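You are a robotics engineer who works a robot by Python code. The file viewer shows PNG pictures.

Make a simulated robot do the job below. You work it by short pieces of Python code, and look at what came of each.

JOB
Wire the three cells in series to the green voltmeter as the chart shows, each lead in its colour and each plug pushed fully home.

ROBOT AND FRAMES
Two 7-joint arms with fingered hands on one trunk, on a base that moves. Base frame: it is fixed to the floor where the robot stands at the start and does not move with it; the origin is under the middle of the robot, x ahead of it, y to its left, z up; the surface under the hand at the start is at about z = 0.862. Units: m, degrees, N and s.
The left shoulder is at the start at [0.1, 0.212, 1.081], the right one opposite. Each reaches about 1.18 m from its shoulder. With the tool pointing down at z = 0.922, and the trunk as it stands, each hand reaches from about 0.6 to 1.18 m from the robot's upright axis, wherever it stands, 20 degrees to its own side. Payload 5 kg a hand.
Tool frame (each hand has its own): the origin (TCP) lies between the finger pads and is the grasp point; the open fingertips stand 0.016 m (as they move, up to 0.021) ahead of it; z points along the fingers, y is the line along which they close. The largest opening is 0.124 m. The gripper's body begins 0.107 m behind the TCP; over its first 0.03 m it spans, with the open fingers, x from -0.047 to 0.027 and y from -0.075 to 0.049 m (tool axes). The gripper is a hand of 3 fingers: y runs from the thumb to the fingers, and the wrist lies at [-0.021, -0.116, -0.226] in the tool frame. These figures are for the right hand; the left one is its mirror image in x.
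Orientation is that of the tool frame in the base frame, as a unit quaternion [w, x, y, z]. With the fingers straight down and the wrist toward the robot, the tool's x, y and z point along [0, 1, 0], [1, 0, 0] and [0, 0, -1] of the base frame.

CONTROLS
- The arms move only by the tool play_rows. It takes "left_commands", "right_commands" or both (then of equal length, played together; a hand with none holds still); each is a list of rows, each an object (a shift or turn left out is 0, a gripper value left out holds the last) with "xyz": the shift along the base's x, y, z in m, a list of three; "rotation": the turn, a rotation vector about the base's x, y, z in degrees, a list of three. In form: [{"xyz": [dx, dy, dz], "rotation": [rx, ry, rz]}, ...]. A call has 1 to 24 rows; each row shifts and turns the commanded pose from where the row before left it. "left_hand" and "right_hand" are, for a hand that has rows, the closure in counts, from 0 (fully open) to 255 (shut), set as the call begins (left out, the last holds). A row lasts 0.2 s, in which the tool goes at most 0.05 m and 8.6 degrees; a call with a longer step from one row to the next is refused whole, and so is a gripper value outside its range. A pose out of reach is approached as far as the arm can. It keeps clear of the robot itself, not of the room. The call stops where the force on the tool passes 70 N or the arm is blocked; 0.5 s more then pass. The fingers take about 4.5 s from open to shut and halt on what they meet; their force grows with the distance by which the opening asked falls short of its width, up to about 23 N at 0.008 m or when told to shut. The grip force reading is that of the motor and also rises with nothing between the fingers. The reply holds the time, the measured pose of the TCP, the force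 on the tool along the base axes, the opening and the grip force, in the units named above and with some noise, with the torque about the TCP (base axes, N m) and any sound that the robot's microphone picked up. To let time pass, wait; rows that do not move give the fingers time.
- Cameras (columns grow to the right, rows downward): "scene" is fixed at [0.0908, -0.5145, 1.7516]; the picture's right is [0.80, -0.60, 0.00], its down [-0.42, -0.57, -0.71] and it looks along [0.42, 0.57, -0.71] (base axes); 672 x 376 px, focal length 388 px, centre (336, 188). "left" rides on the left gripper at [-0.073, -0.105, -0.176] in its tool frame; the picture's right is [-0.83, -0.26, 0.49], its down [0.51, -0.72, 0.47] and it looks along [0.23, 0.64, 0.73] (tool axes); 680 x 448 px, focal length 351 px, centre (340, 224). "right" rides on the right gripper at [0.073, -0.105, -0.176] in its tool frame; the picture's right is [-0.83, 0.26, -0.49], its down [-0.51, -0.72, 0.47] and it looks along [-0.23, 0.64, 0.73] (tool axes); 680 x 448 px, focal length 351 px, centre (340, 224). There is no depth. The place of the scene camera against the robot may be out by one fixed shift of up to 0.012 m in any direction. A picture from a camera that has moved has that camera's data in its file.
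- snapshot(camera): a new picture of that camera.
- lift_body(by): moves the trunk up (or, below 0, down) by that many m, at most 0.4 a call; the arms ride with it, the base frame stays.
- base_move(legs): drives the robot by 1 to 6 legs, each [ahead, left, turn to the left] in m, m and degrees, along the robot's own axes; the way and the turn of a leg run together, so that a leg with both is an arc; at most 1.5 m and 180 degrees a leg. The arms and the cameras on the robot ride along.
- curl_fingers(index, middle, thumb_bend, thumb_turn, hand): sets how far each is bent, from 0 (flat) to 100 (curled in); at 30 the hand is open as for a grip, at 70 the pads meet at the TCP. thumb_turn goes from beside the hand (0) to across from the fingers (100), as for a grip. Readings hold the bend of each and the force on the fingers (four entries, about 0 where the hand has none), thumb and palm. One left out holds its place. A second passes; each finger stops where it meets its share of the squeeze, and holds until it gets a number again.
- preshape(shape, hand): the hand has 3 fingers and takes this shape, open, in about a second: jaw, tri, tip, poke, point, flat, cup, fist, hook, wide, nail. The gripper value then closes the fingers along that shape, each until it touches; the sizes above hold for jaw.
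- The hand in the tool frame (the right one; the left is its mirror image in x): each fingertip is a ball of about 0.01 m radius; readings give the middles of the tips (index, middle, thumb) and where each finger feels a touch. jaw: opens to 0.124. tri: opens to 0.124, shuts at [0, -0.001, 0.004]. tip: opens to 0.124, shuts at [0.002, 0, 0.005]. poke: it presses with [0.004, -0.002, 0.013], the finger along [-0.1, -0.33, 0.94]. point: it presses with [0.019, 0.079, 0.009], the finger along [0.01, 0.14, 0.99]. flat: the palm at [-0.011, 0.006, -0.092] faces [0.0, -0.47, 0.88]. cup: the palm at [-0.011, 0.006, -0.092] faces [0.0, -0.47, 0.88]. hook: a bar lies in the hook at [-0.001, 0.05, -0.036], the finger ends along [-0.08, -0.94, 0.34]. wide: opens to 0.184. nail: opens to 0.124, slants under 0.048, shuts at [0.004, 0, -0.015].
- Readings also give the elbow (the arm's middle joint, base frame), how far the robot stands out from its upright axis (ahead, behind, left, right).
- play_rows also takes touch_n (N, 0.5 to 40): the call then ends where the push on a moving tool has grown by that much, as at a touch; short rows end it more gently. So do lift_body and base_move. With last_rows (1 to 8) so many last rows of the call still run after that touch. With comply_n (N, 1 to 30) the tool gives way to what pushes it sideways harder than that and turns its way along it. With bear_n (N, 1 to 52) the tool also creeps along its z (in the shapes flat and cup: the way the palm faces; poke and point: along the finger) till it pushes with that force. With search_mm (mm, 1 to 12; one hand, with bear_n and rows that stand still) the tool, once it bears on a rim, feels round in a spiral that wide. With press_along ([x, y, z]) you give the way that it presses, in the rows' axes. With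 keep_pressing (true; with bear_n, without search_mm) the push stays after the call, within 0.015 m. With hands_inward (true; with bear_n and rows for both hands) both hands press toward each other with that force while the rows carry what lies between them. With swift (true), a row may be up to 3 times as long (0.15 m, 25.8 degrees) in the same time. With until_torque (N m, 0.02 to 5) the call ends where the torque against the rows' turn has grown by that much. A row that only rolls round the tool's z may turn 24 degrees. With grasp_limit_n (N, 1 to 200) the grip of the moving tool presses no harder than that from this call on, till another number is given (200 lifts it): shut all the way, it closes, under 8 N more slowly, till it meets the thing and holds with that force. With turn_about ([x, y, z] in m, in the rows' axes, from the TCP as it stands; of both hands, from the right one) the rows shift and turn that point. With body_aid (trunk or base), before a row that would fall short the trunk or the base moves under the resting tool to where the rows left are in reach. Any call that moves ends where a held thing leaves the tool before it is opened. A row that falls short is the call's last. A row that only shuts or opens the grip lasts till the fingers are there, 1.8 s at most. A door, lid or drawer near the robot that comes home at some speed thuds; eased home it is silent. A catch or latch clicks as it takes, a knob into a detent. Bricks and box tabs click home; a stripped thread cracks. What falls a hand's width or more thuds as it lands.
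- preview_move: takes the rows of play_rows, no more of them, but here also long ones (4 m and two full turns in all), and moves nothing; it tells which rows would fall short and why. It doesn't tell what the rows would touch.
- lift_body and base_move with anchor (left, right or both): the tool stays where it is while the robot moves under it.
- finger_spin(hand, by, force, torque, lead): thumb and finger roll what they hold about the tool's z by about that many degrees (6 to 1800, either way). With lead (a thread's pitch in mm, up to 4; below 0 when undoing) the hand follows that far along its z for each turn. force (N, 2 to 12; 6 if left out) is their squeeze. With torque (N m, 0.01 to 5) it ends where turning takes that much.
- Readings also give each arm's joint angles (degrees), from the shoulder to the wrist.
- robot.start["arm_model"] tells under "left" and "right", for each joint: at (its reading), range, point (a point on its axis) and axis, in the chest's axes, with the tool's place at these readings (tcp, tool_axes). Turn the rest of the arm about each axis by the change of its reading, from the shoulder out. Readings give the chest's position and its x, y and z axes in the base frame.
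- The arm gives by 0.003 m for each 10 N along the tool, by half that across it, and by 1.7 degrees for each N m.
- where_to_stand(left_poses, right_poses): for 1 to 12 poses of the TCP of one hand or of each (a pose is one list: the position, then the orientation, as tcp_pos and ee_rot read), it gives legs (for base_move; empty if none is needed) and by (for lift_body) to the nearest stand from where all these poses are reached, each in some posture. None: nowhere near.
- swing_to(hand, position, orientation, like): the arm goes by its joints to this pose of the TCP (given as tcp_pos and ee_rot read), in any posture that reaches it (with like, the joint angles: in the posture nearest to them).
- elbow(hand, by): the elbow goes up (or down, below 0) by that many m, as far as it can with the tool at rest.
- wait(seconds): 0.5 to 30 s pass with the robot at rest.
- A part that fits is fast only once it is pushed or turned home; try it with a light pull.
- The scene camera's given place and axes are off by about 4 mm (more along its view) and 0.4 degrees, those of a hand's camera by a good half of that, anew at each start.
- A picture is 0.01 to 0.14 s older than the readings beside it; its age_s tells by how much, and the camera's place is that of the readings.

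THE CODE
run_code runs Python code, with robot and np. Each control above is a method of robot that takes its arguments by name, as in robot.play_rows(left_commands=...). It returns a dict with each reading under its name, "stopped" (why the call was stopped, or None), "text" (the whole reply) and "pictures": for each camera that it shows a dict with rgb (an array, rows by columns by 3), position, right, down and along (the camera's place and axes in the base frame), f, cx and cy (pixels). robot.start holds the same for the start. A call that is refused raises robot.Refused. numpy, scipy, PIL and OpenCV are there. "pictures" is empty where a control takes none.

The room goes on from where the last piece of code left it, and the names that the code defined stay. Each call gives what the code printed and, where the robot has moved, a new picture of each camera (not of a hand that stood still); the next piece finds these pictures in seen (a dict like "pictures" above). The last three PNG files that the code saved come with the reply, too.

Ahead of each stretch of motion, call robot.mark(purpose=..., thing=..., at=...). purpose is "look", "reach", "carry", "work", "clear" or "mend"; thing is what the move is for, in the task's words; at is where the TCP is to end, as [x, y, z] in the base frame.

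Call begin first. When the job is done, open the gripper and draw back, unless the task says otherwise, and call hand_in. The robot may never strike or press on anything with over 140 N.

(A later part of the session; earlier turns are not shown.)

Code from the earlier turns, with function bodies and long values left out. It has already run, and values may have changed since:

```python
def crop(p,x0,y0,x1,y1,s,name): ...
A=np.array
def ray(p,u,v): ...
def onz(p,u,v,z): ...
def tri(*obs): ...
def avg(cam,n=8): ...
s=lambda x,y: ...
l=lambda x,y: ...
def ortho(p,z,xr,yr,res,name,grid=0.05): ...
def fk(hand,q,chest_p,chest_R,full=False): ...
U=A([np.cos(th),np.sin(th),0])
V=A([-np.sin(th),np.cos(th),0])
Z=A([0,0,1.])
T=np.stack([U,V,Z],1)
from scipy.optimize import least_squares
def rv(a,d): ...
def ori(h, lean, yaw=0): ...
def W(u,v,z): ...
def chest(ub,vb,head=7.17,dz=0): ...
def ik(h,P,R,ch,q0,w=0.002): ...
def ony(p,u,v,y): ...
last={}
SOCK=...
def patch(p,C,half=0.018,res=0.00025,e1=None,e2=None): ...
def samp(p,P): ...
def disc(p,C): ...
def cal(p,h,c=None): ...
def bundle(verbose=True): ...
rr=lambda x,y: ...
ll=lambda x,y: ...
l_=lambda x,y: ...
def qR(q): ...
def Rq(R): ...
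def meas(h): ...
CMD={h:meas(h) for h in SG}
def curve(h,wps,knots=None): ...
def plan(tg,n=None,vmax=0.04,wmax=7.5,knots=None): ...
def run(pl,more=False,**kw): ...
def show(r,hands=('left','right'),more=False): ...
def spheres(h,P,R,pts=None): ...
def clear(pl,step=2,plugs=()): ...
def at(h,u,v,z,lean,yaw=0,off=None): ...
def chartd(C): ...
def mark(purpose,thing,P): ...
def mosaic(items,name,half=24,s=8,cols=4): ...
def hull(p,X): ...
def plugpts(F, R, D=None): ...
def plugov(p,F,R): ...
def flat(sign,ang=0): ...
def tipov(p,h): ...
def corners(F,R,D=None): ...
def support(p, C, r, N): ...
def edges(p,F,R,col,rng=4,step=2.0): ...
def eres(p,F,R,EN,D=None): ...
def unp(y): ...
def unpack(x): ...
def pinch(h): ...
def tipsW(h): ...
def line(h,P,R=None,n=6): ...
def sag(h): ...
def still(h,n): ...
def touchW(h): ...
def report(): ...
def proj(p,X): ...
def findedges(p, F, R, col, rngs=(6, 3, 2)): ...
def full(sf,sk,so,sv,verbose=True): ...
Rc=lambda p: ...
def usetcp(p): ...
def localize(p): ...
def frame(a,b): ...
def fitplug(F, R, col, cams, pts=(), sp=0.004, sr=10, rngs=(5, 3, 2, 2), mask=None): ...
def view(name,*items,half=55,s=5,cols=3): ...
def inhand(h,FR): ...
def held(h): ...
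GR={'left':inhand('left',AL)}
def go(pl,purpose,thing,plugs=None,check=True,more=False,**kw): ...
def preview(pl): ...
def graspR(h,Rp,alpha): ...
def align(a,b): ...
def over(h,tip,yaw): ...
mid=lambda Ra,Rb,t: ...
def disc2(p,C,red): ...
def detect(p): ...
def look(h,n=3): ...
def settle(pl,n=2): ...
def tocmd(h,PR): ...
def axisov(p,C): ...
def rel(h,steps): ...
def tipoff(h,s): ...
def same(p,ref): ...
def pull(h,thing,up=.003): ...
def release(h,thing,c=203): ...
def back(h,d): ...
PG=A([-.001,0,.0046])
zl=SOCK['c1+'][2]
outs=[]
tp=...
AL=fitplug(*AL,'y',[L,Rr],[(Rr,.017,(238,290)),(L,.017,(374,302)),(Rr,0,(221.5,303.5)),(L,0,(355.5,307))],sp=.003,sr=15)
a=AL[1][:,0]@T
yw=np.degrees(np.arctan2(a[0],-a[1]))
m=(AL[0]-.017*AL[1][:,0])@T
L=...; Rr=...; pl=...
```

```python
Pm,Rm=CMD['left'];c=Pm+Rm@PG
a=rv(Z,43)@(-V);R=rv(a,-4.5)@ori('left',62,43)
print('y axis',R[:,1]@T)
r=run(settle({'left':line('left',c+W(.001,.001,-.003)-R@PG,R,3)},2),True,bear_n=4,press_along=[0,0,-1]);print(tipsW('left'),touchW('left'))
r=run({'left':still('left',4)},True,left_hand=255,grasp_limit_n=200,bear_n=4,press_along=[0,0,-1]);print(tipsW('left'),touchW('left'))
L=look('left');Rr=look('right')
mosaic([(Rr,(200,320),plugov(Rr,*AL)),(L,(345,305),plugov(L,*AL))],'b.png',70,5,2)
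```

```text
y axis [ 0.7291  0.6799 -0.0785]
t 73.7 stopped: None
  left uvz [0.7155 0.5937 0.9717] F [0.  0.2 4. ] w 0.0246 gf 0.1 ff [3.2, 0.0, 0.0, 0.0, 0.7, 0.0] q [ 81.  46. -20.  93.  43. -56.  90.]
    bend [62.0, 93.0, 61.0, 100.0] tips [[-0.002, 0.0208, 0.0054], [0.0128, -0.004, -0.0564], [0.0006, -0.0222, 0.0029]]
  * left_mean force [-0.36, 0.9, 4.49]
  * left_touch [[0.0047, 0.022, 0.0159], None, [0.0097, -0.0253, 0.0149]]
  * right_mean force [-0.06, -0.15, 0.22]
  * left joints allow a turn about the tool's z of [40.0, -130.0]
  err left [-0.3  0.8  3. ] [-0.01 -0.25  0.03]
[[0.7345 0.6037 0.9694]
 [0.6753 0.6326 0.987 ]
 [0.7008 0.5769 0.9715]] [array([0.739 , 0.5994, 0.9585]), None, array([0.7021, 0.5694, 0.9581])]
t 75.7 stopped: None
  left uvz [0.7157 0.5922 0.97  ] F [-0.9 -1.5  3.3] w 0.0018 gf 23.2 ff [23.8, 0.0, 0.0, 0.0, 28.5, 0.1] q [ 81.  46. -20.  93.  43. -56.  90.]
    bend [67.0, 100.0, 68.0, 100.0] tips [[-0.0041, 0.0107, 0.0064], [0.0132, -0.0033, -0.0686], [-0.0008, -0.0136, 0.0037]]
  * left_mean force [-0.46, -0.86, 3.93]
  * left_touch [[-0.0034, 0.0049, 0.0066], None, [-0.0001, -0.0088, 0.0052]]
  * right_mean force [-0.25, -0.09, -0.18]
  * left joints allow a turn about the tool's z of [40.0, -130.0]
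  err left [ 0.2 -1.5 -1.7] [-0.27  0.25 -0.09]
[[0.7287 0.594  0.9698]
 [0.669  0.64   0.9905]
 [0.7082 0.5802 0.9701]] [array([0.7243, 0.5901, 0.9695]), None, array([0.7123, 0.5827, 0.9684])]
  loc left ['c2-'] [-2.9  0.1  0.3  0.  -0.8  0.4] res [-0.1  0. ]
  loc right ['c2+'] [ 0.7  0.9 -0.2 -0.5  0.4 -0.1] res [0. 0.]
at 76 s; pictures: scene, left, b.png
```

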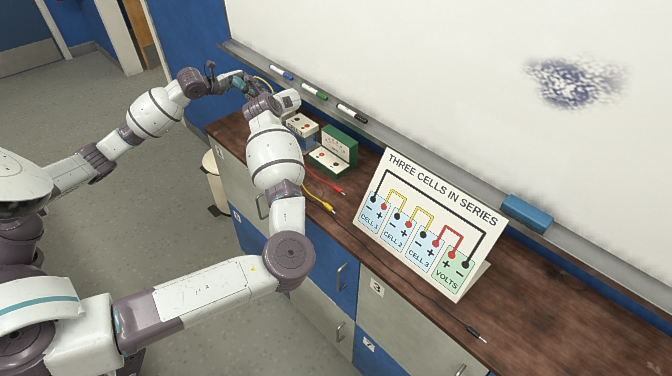

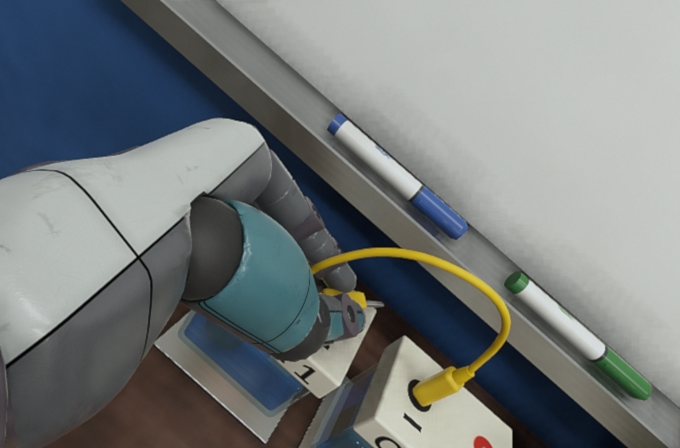

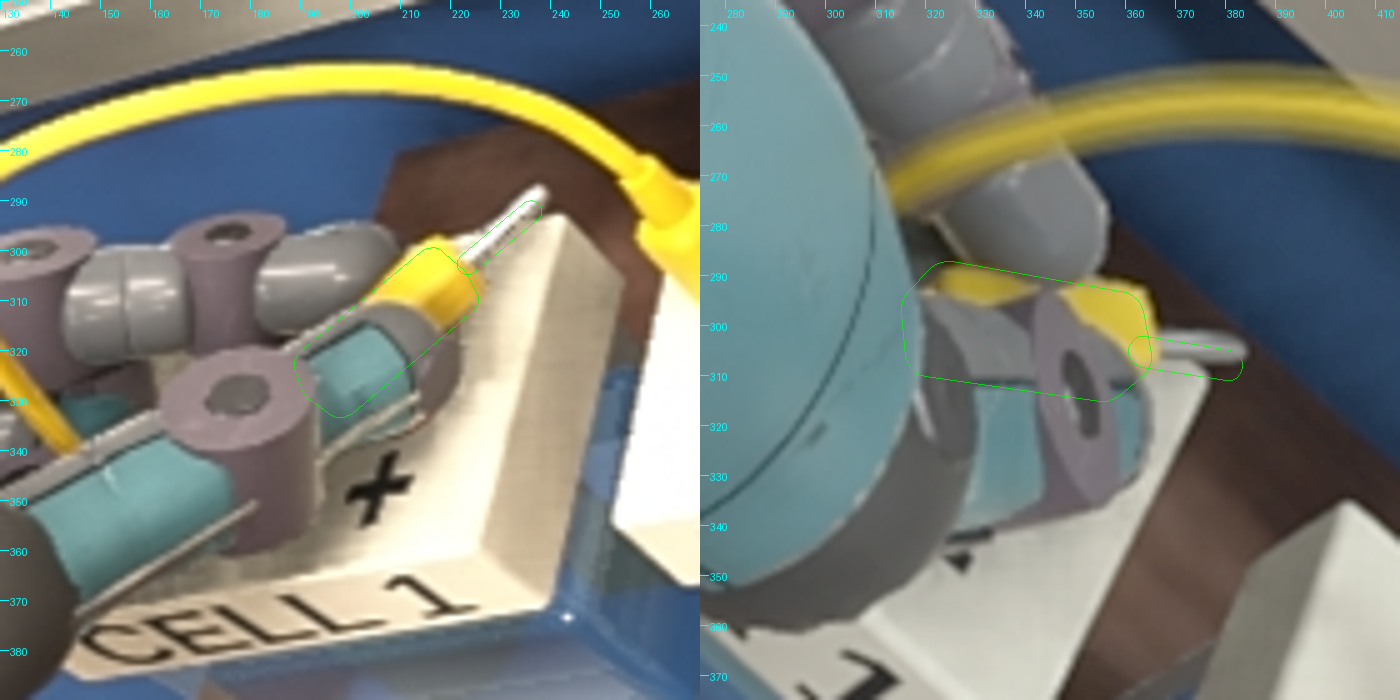

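```python
L=look('left');Rr=look('right')
AL=fitplug(*AL,'y',[L,Rr],[(Rr,.018,(238.5,287)),(L,.018,(384,305)),(Rr,0,(223,302)),(L,0,(365,303.5))],sp=.003,sr=10)
GR['left']=inhand('left',AL)
def tipway(h,Re,tips,ts):
    F,Rp=GR[h];t=F+.018*Rp[:,0];out=[]
    for X,k in zip(tips,ts):
        R=mid(CMD[h][1],Re,k);out.append((X-R@t,R))
    return out
def tipnow(h): F,R=held(h);return F+.018*R[:,0]
Pe,Re=over('left',SOCK['c1+']+.012*Z,-15);t0_=tipnow('left');t1_=SOCK['c1+']+.012*Z
ts=[.08,.3,.55,.8,1]
pl=settle(plan({'left':tipway('left',Re,[t0_+.01*Z]+[t0_*(1-k)+t1_*k+Z*dz for k,dz in((.3,.014),(.6,.011),(.88,.005),(1,0))],ts)},vmax=.012,wmax=7,knots={'left':[.12,.33,.57,.81,1]}))
r=go(pl,'carry','yellow lead',more=True);L=look('left');Rr=look('right')
view('a.png',(L,held('left')),(Rr,held('left')),half=60,s=6)
```

```text
loc left ['c2-'] [-2.9  0.1  0.3  0.  -0.8  0.4] res [-0.1  0. ]
  loc right ['c2+'] [ 0.7  0.9 -0.2 -0.5  0.4 -0.1] res [0. 0.]
  plug mid [0.7212 0.5866 0.9618] tip [0.7442 0.5616 0.9629] axis [ 0.675 -0.737  0.032] side [ 0.74  0.67 -0.03] n [22, 21] sd [0.3 0.2 0.3 6.  0.8 0.7]
  clr ('left', 'cells') -0.001 idx 0
  clr hh 0.043 cam cam 22
  clr ('left', 'c2-') 0.04 idx 24
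  q {'left': [123.0, 44.0, -68.0, 82.0, 47.0, -81.0, 10.0]}
24 rows; ['every row is in reach']
t 81.2 stopped: None
  left uvz [0.7094 0.5768 1.007 ] F [0.2 0.6 0.1] w 0.0 gf 9.8 ff [11.8, 0.0, 0.0, 0.0, 11.9, 0.0] q [117.  41. -58.  82.  41. -85.   6.]
    bend [66.0, 100.0, 69.0, 100.0] tips [[-0.0034, 0.0108, 0.0056], [0.0128, -0.0033, -0.0712], [0.0028, -0.015, 0.0037]]
  * left_mean force [-0.11, 0.07, -0.04]
  * left_touch [[-0.001, 0.0046, 0.0074], None, [0.0029, -0.0071, 0.005]]
  * right_mean force [0.02, -0.52, -0.13]
  * left joints allow a turn about the tool's z of [100.0, -70.0]
  err left [ 1.3  1.2 -2.1] [ 0.19  0.22 -0.22]
  loc left ['c1-', 'c1+', 'c2-', 'c2+'] [ 0.8 -0.1  1.2  0.6  0.4  0.3] res [ 0.  -0.2 -0.1 -0.   0.1  0.2 -0.  -0. ]
  loc right ['c1-', 'c1+', 'c2-', 'c2+'] [ 0.7  1.   0.1 -0.7  0.5 -0.7] res [ 0.   0.  -0.   0.   0.   0.1 -0.  -0.1]
at 82 s; pictures: scene, left, a.png
```

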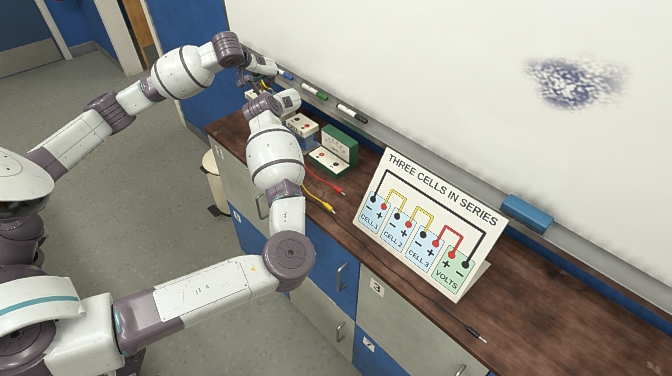

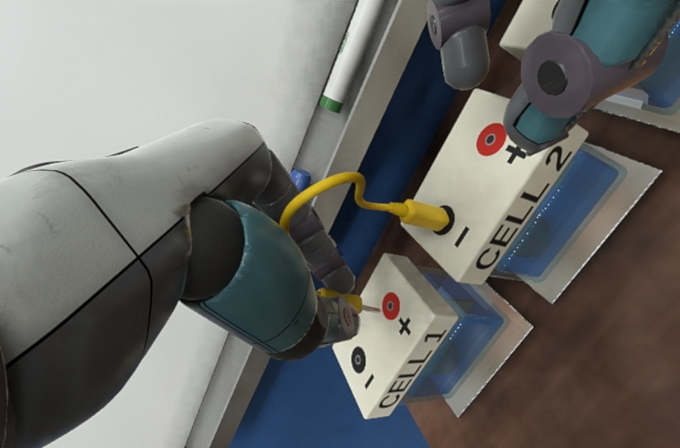

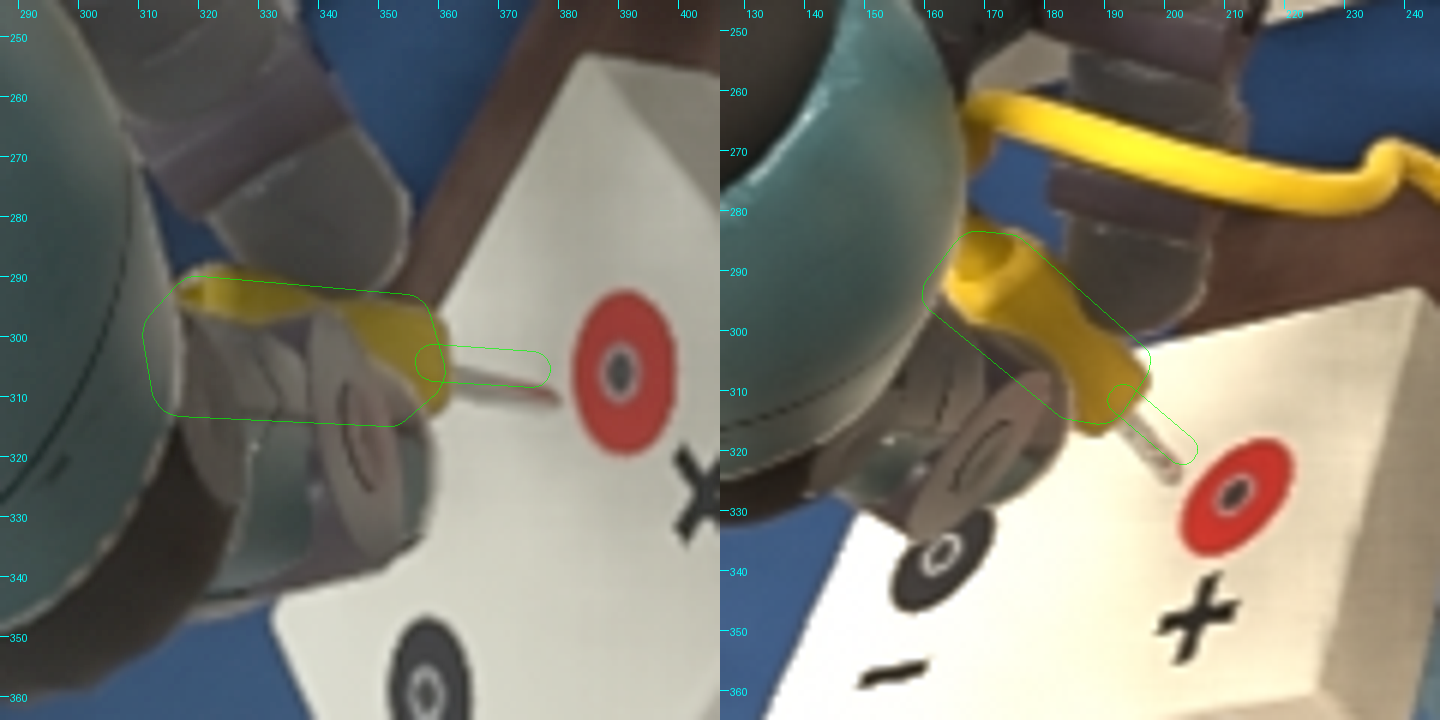

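```python
AL=fitplug(*held('left'),'y',[L,Rr],[(Rr,.018,(202.5,325.7)),(L,.018,(380.5,310.3)),(Rr,.008,(196,317.5)),(L,.008,(370,307.7))],sp=.003,sr=10)
GR['left']=inhand('left',AL);print(tipsW('left'),tipoff('left','c1+'))
view('a.png',(L,AL),(Rr,AL),half=45,s=7)
```

```text
plug mid [0.7132 0.5848 0.9985] tip [0.709  0.5858 0.9648] axis [-0.126  0.028 -0.992] side [ 0.74 -0.66 -0.11] n [28, 45] sd [0.5 0.6 0.6 4.5 1.1 0.5]
[[0.7198 0.5737 1.0005]
 [0.6996 0.5544 1.0752]
 [0.6961 0.5848 1.0051]] [-2.3  2.4  9.2]
at 82 s; pictures: a.png
```

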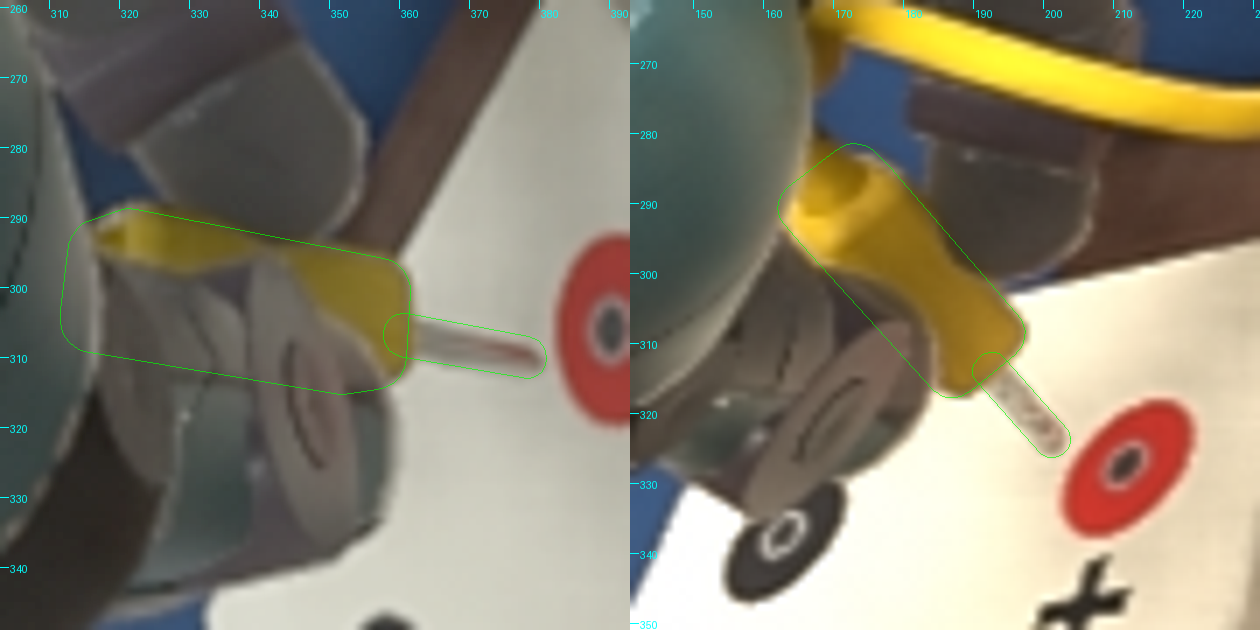

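```python
def aim(h,s,dz):
    Pm,Rm=meas(h);F,Rp=GR[h];R=align(Rm@Rp[:,0],-Z)@Rm
    return tocmd(h,(SOCK[s]+dz*Z-R@(F+.018*Rp[:,0]),R))
def check(h,s,name='a.png'):
    its=[]
    for p in (L,Rr):
        uv=proj(p,SOCK[s]+.008*Z);its+=[(p,uv,[]),(p,uv,plugov(p,*held(h))+axisov(p,SOCK[s]))]
    mosaic(its,name,25,10,2);print('tip off',tipoff(h,s))
r=go(settle(plan({'left':[aim('left','c1+',.003)]},n=4)),'carry','yellow lead',check=False)
L=look('left');Rr=look('right');check('left','c1+')
```

```text
t 83.8 stopped: None
  left uvz [0.7055 0.574  1.0005] F [-1.   1.2  0.4] w 0.0 gf 10.2 ff [11.9, 0.0, 0.0, 0.0, 11.9, 0.1] q [113.  45. -56.  89.  37. -80.  12.]
  * left_mean force [-0.23, -0.49, 0.11]
  * left_touch [[-0.0001, 0.0048, 0.007], None, [0.0035, -0.0072, 0.0043]]
  * right_mean force [0.27, 0.07, 0.12]
  * left joints allow a turn about the tool's z of [130.0, -70.0]
  err left [ 0.4 -0.3 -2.4] [ 0.22 -0.14 -0.08]
  loc left ['c1-', 'c1+', 'c2-', 'c2+'] [0.5 0.5 1.4 0.7 0.2 0.9] res [-0.  -0.2 -0.1 -0.   0.1  0.3 -0.  -0. ]
  loc right ['c1+', 'c2-', 'c2+'] [ 0.7  1.   0.  -0.7  0.4 -0.6] res [ 0.   0.1  0.   0.1 -0.  -0.1]
tip off [-0.7 -1.5  2.8]
at 85 s; pictures: scene, left, a.png
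```

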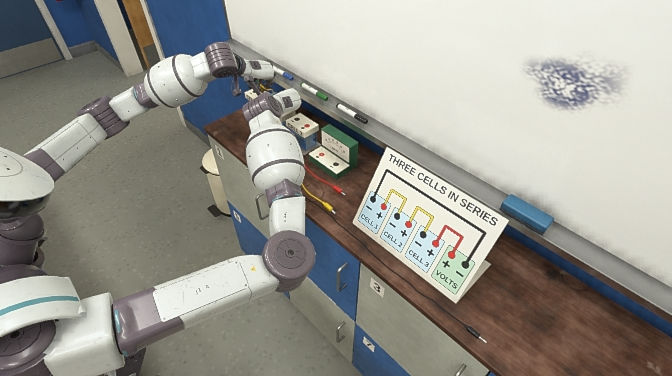

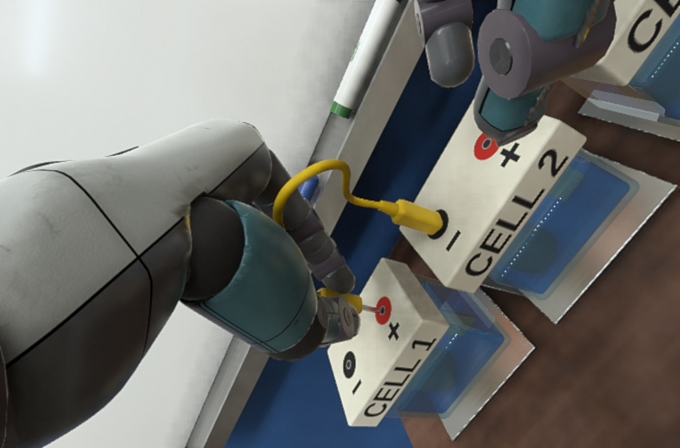

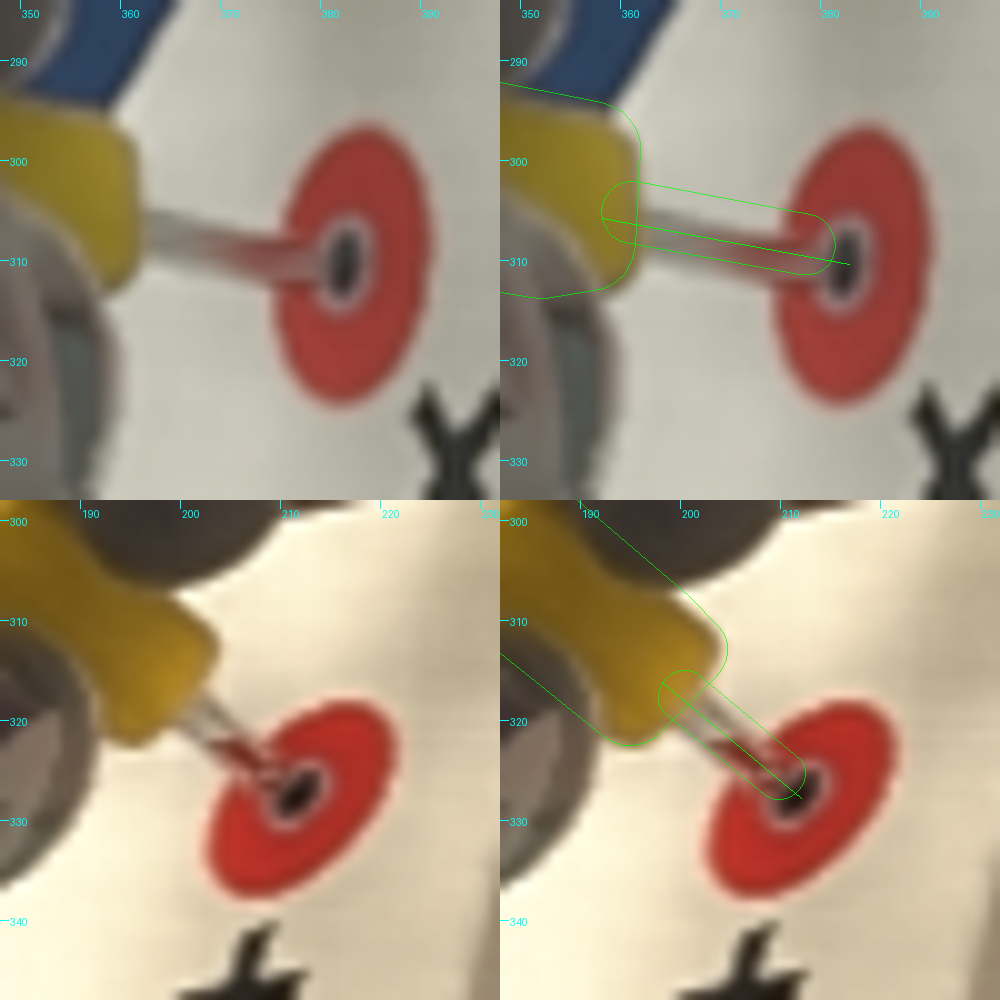

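```python
def feed(h,s,thing,du=0,dv=0,depth=.0145):
    mark('work',thing,meas(h)[0]-.021*Z)
    n=int(round((depth-.004)/.0015))
    r=run({h:rel(h,[(du,dv,-.001)]+[(0,0,-.001)]*3+[(0,0,-.0015)]*n)},touch_n=6);print('tip',tipoff(h,s));return r
def press(h,s,d=.015,du=0,dv=0,tn=20):
    n=int(round(d/.0015));r=run(settle({h:rel(h,[(du/n,dv/n,-d/n)]*n)},2),True,touch_n=tn);print('tip',tipoff(h,s));return r
r=feed('left','c1+','yellow lead',.0004,0)
if tipoff('left','c1+')[2]<-6: r=press('left','c1+',.015)
L=look('left');Rr=look('right');check('left','c1+')
```

```text
t 87.4 stopped: stopped in row 8 (left hand): the force on the tool changed by as much as was asked; the commanded pose now lies on the row's line, as far along as the tool got
  left uvz [0.7058 0.5748 0.9959] F [0.5 0.3 0.7] w 0.0 gf 23.3 ff [0.0, 0.0, 0.0, 0.1, 0.1, 0.1] q [113.  45. -56.  89.  37. -80.  12.]
  * left joints allow a turn about the tool's z of [130.0, -70.0]
  * stopped in row 8 (left hand) the force on the tool changed by as much as was asked; the commanded pose now lies on the row's line, as far along as the tool got
  err left [0.3 0.5 7.5] [ 0.22 -0.14 -0.08]
tip [-0.4 -0.7 -1.8]
  loc left ['c1-', 'c1+', 'c2-', 'c2+'] [0.5 0.4 0.5 0.6 0.2 0.9] res [-0.  -0.2 -0.1 -0.   0.1  0.3  0.  -0.1]
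  loc right ['c1+', 'c2-', 'c2+'] [ 0.9  0.9 -0.2 -0.7  0.4 -0.6] res [ 0.   0.1  0.   0.1 -0.  -0.1]
tip off [-0.4 -0.7 -1.8]
at 88 s; pictures: scene, left, a.png
```

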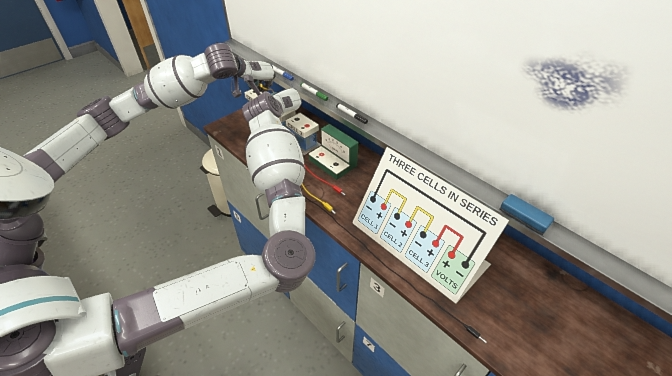

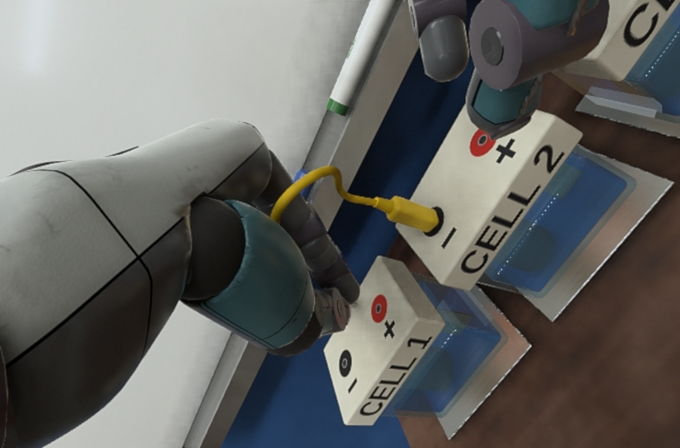

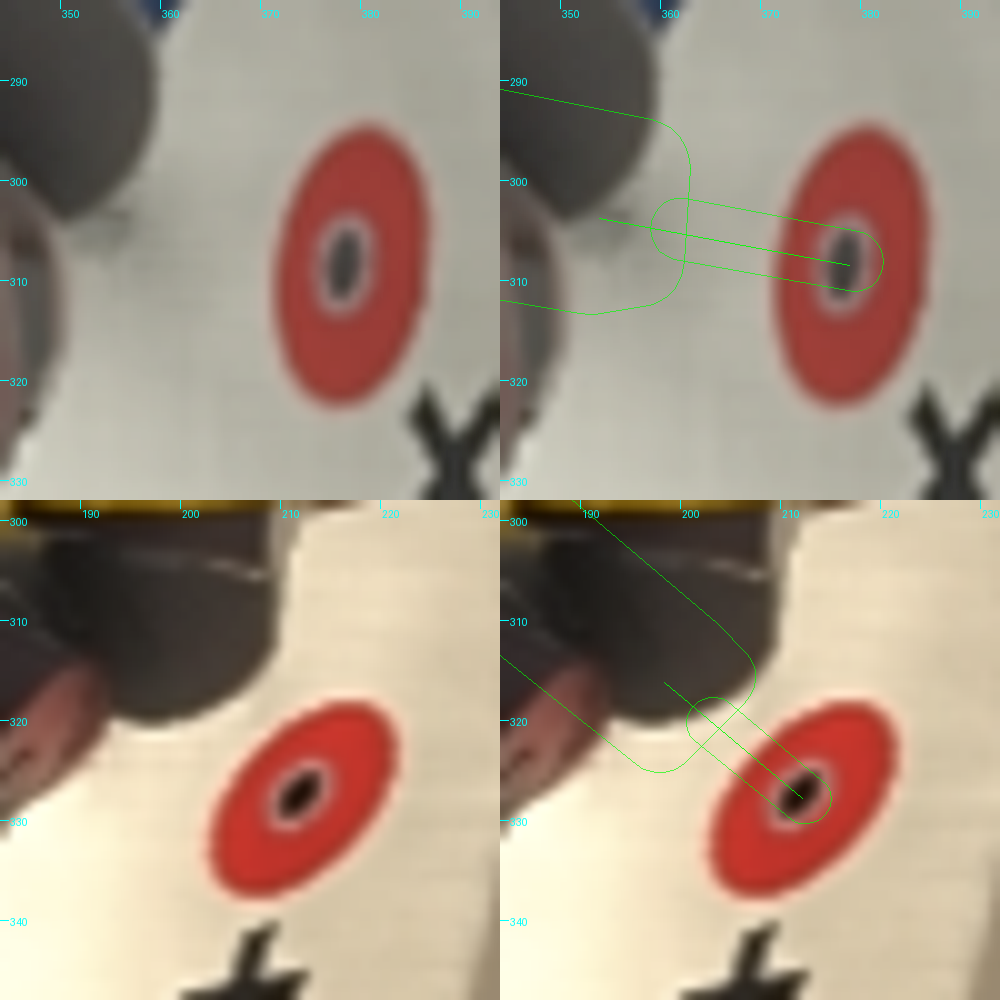

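```python
crop(Rr,60,200,320,420,5,'a.png');sc=avg('scene',6);crop(sc,225,55,295,125,14,'b.png');crop(L,260,220,420,380,6,'c.png')
print(last['left_fingertips'],tipsW('left'),last['left_bend'],last.get('heard'),r['text'])
```

```text
[[-0.005, 0.002, 0.0034], [0.0128, -0.0033, -0.0712], [0.0066, -0.007, 0.0018]] [[0.7077 0.5716 0.9908]
 [0.687  0.5543 1.0628]
 [0.7006 0.5831 0.9967]] [71.0, 100.0, 70.0, 100.0] snap time: 87.4
left_tcp_pos: [0.6285, 0.6584, 0.9959]
left_ee_rot: [-0.119, 0.715, 0.646, 0.24]
left_contact_force: [0.5, 0.4, 0.7]
left_moment: [0.02, 0.04, 0.02]
left_grip_width: 0.0
left_finger_force: 23.3
left_shape: tip
left_bend: [71.0, 100.0, 70.0, 100.0]
left_finger forces: [0.0, 0.0, 0.0, 0.1, 0.1, 0.1]
left_fingertips: [[-0.005, 0.002, 0.0034], [0.0128, -0.0033, -0.0712], [0.0066, -0.007, 0.0018]]
left_joint angles: [112.7, 44.7, -56.1, 88.8, 36.8, -80.0, 11.8]
left_elbow: [0.1132, 0.7789, 1.0127]
right_tcp_pos: [0.6143, 0.5184, 1.0143]
right_ee_rot: [-0.292, 0.677, 0.59, 0.328]
right_contact_force: [-0.4, 1.2, -1.0]
right_moment: [0.0, 0.01, 0.02]
right_grip_width: 0.027
right_finger_force: 0.2
right_shape: tip
right_bend: [60.0, 93.0, 61.0, 100.0]
right_finger forces: [0.0, 0.0, 0.0, 0.0, 0.0, 0.0]
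right_fingertips: [[0.0022, 0.023, 0.0051], [-0.0119, -0.0052, -0.0571], [0.0003, -0.0232, 0.002]]
right_joint angles: [116.7, 16.2, -69.0, 85.0, 45.0, -55.9, 102.7]
right_elbow: [0.3013, -0.0465, 1.0135]
left joints allow a turn about the tool's z of: [130.0, -70.0]
trunk travel left (down, up): [-0.269, 0.294]
robot x, y, heading: [-0.2898, 0.2154, 5.4]
stands out: [0.992, 0.298, 0.622, 0.402]
chest position: [-0.2058, 0.2219, 1.0924]
chest axes: [[0.8009, 0.0757, -0.594], [-0.0942, 0.9956, -0.0001], [0.5914, 0.056, 0.8045]]
stops so far: 1
stopped in row 8 (left hand): the force on the tool changed by as much as was asked; the commanded pose now lies on the row's line, as far along as the tool got
at 88 s; pictures: a.png, b.png, c.png
```

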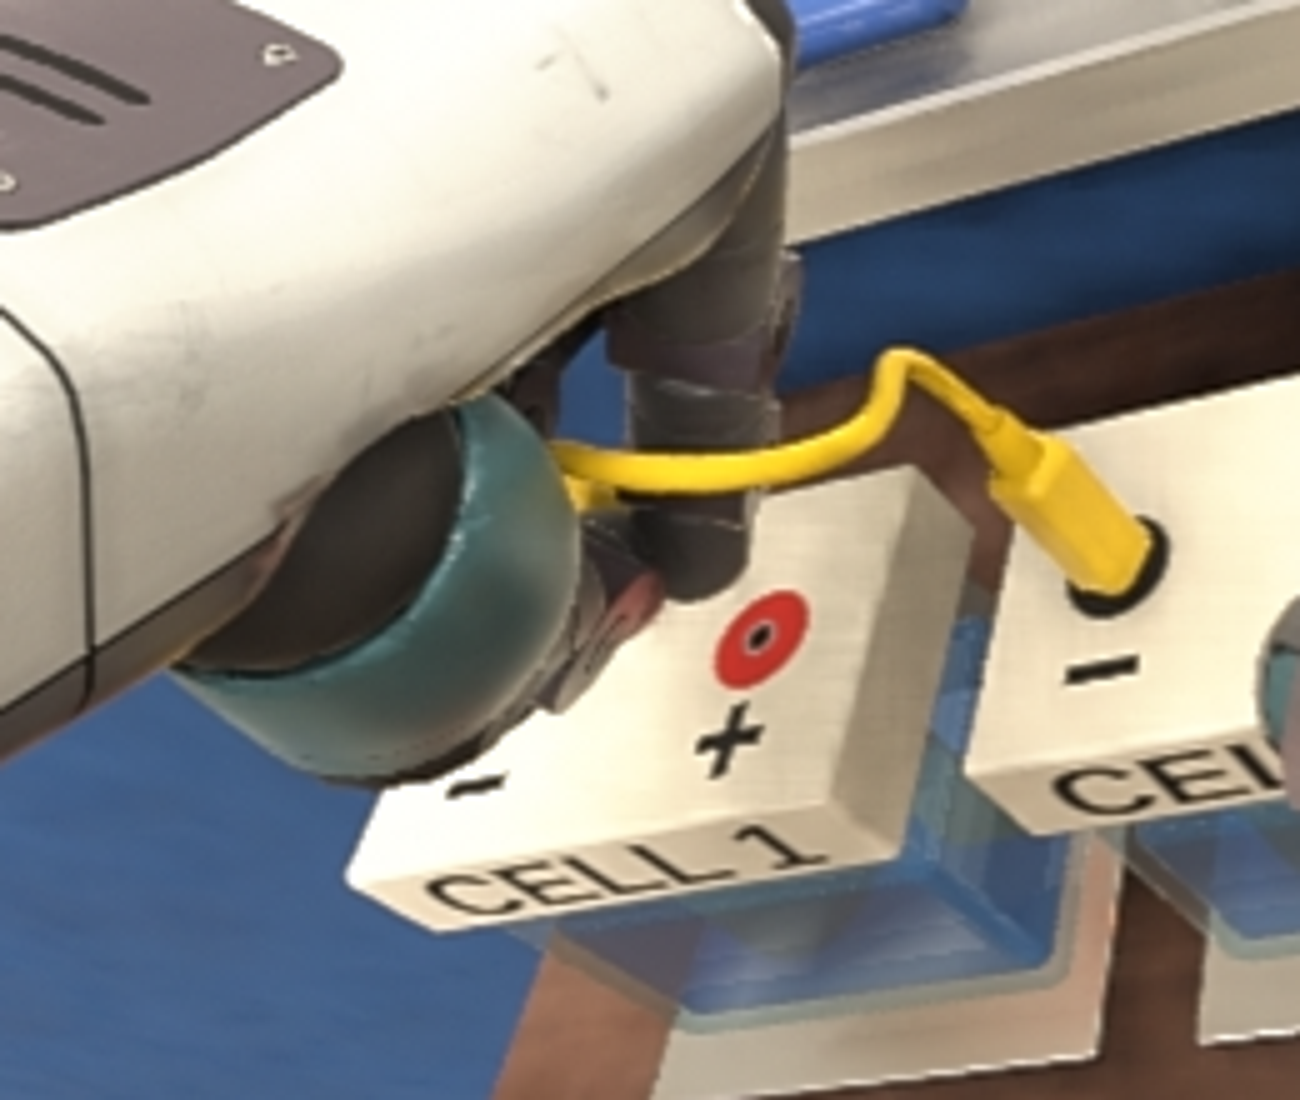

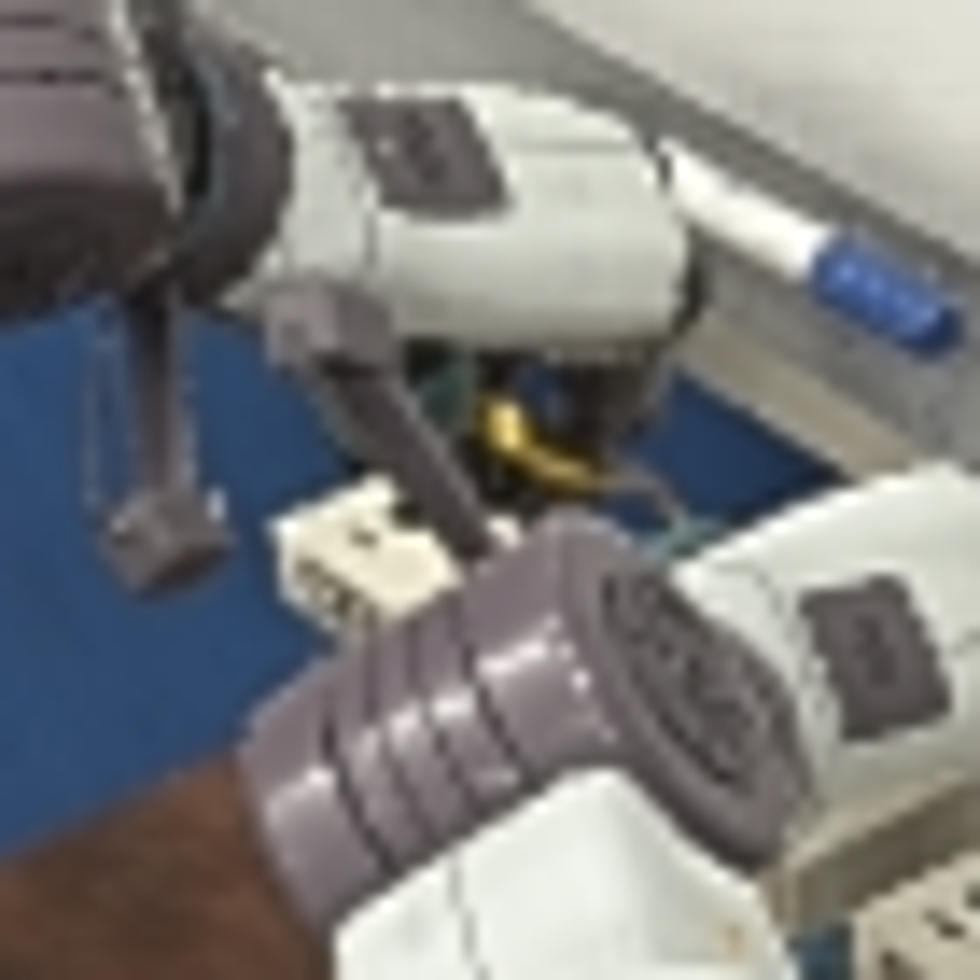

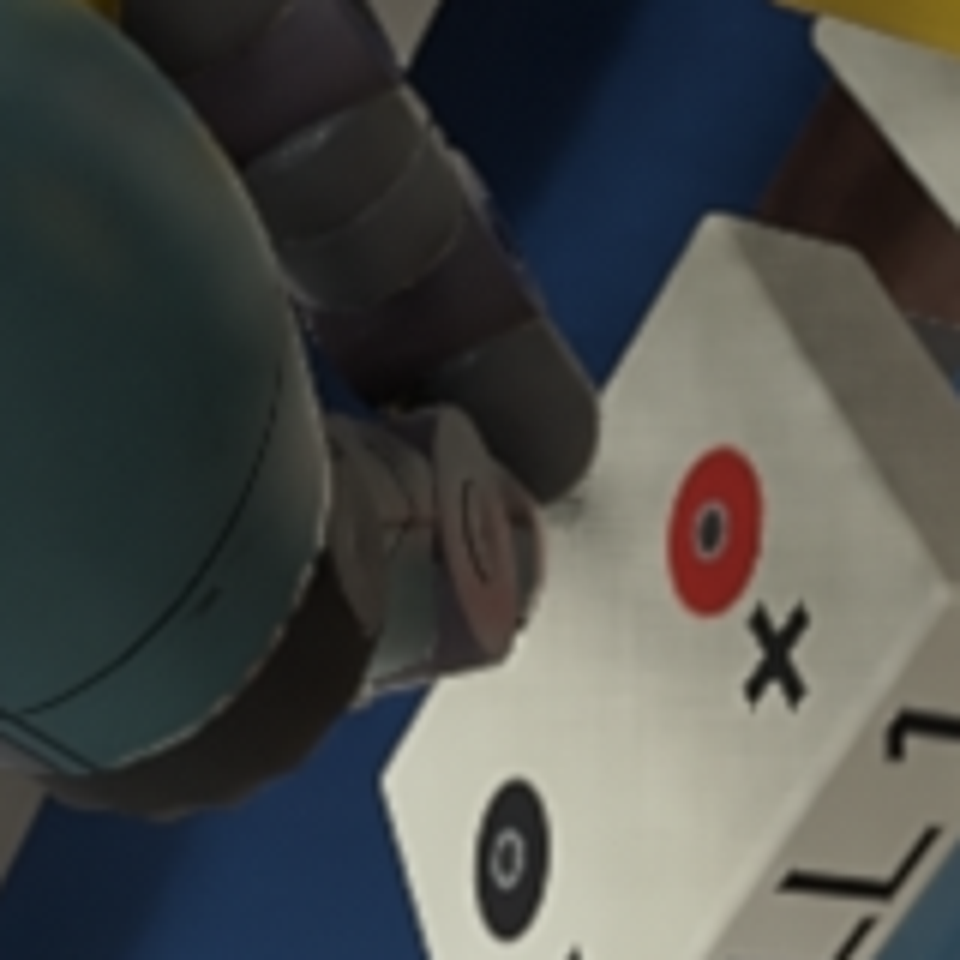

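```python
print(onz(L,354,304,zl)@T)
mark('mend','yellow lead',meas('left')[0]);r=run({'left':still('left',2)},True,left_hand=195)
r=robot.wait(seconds=.5);show(r,['left'])
L=look('left');Rr=look('right')
mosaic([(Rr,(190,300),[]),(L,(335,295),[])],'b.png',50,7,2);print(tipsW('left'))
```

```text
[0.7385 0.6043 0.9556]
t 88.9 stopped: None
  left uvz [0.7058 0.5744 0.9962] F [ 0.4 -0.7 -0.5] w 0.028 gf 0.1 ff [0.0, 0.0, 0.0, 0.0, 0.0, 0.0] q [113.  45. -56.  89.  37. -80.  12.]
    bend [60.0, 93.0, 62.0, 100.0] tips [[-0.0004, 0.0244, 0.0054], [0.0129, -0.0042, -0.0572], [0.0001, -0.0245, 0.0043]]
  * left_mean force [-0.01, 0.2, -0.02]
  * right_mean force [-0.04, 0.05, -0.24]
  * left joints allow a turn about the tool's z of [130.0, -70.0]
  err left [ 0.  -0.4  0.3] [ 0. -0.  0.]
t 89.4 stopped: None
  left uvz [0.7058 0.5744 0.9961] F [ 0.6  0.  -0.5] w 0.028 gf 0.2 ff [0.0, 0.0, 0.0, 0.0, 0.1, 0.0] q [113.  45. -56.  89.  37. -80.  12.]
  * left_mean force [0.12, 0.04, 0.46]
  * right_mean force [0.1, 0.12, 0.22]
  loc left ['c1-', 'c1+', 'c2-', 'c2+'] [0.6 0.6 0.9 0.8 0.3 1.1] res [-0.  -0.5 -0.1  0.2  0.1  0.3  0.  -0.1]
  loc right ['c1+', 'c2-', 'c2+'] [ 0.7  1.   0.  -0.6  0.4 -0.6] res [ 0.   0.1  0.   0.1 -0.  -0.1]
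[[0.7304 0.5702 0.9947]
 [0.6897 0.5606 1.0509]
 [0.6835 0.5828 0.989 ]]
at 89 s; pictures: scene, left, b.png
```

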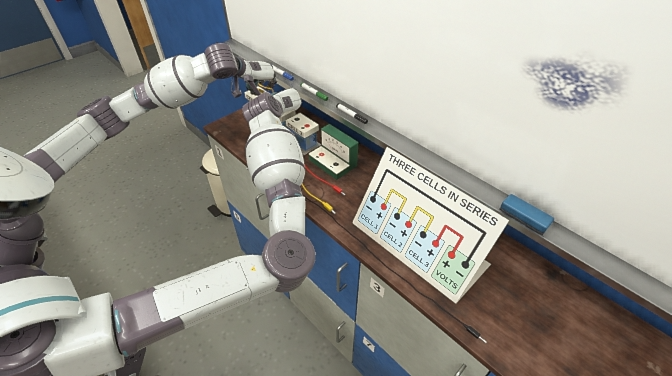

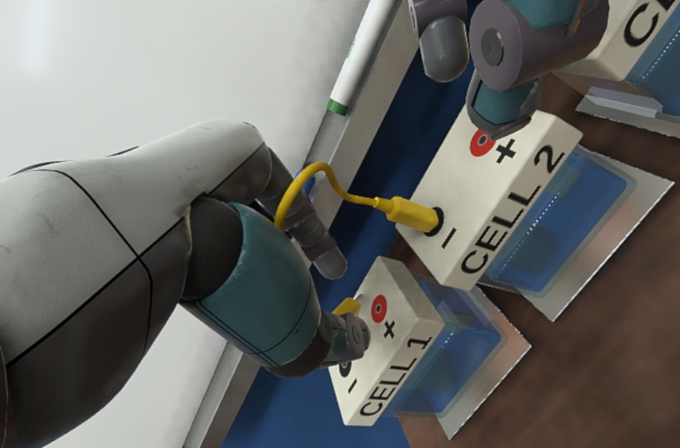

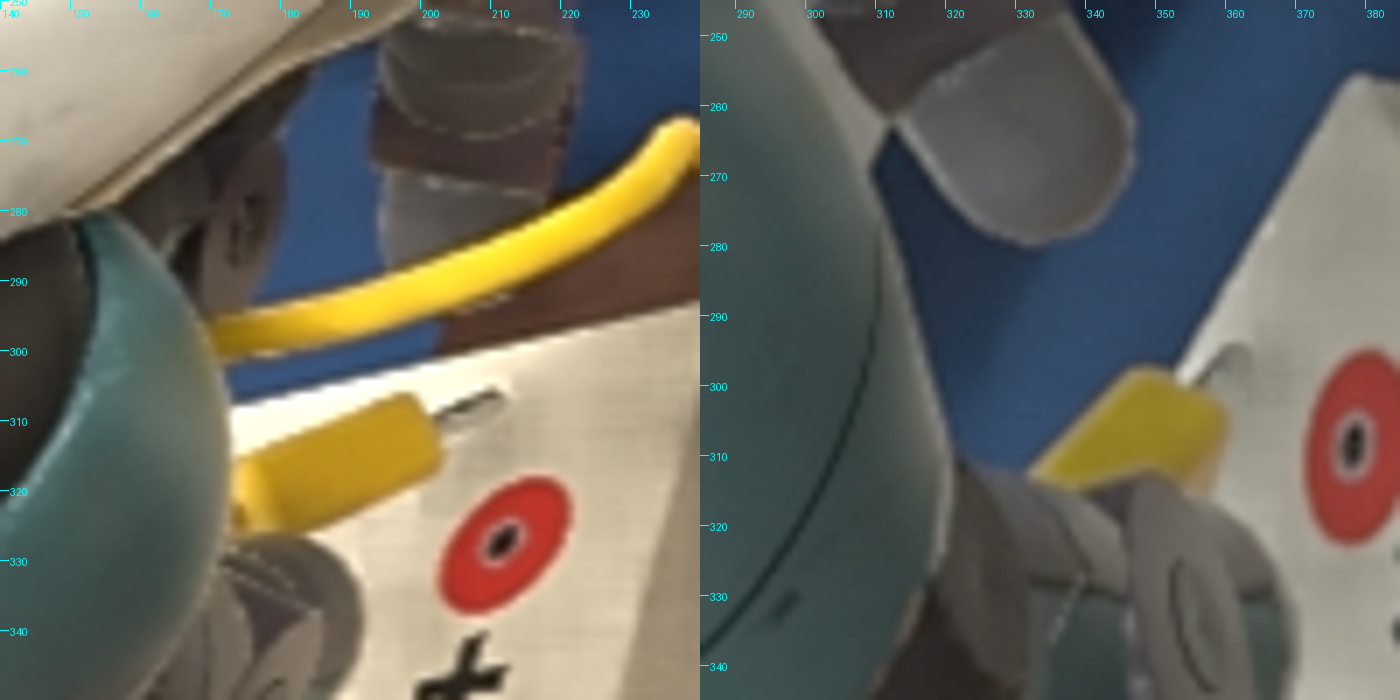

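```python
tp1=onz(Rr,212.5,306.5,zl+.0015);tp2=onz(L,363,295,zl+.0015);print(tp1@T,tp2@T);tp=(tp1+tp2)/2
def f(x):
    a=rv(Z,x[0])@(U*np.cos(np.radians(x[1]))-Z*np.sin(np.radians(x[1])))
    return np.r_[proj(Rr,tp-.05*a)-[174,321.5],proj(Rr,tp-.018*a)-[199.5,312],proj(L,tp-.018*a)-[353,303]]
for e0 in (10,30,60):
    s_=least_squares(f,[0,e0]);print(s_.x,s_.fun)
x=s_.x;a=rv(Z,x[0])@(U*np.cos(np.radians(x[1]))-Z*np.sin(np.radians(x[1])))
outs=[]
for ro in (0,30,60):
    R_=rv(a,ro)@frame(a,V)
    outs.append(fitplug(tp-.018*a,R_,'y',[L,Rr],[(Rr,.018,(212.5,306.5)),(L,.018,(363,295))],sp=.0015,sr=8))
def wire(p,F,R):
    c=A([[y,z] for y,z in((1,1),(1,-1),(-1,-1),(-1,1))])*.0051
    return [proj(p,F+A([[-.002,*q],[-.030,*q]])@R.T) for q in c]
mosaic([(p,proj(p,o[0]-.008*a),plugov(p,*o)+wire(p,*o)) for p in (Rr,L) for o in outs],'a.png',30,8,3)
```

```text
[0.7337 0.5897 0.9571] [0.7326 0.5899 0.9571]
[ 0.9205 44.987 ] [-0.0967 -0.015   0.2931 -0.2913  0.1914  0.1768]
[ 0.9205 44.987 ] [-0.0967 -0.015   0.2931 -0.2913  0.1914  0.1768]
[ 0.9205 44.987 ] [-0.0967 -0.015   0.2931 -0.2913  0.1914  0.1768]
  plug mid [0.7099 0.5942 0.9795] tip [0.7341 0.5909 0.9559] axis [ 0.713 -0.098 -0.694] side [ 0.02  0.99 -0.11] n [23, 36] sd [0.7 0.8 0.7 4.  0.6 1.1]
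  plug mid [0.7099 0.5944 0.9795] tip [0.7341 0.5908 0.9559] axis [ 0.712 -0.106 -0.695] side [ 0.03  0.99 -0.12] n [23, 36] sd [0.7 0.6 0.6 4.8 0.4 1. ]
  plug mid [0.7097 0.5943 0.9796] tip [0.7339 0.5905 0.956 ] axis [ 0.711 -0.114 -0.694] side [0.7  0.11 0.7 ] n [22, 36] sd [0.7 0.6 0.6 6.1 0.9 0.6]
at 89 s; pictures: a.png
```

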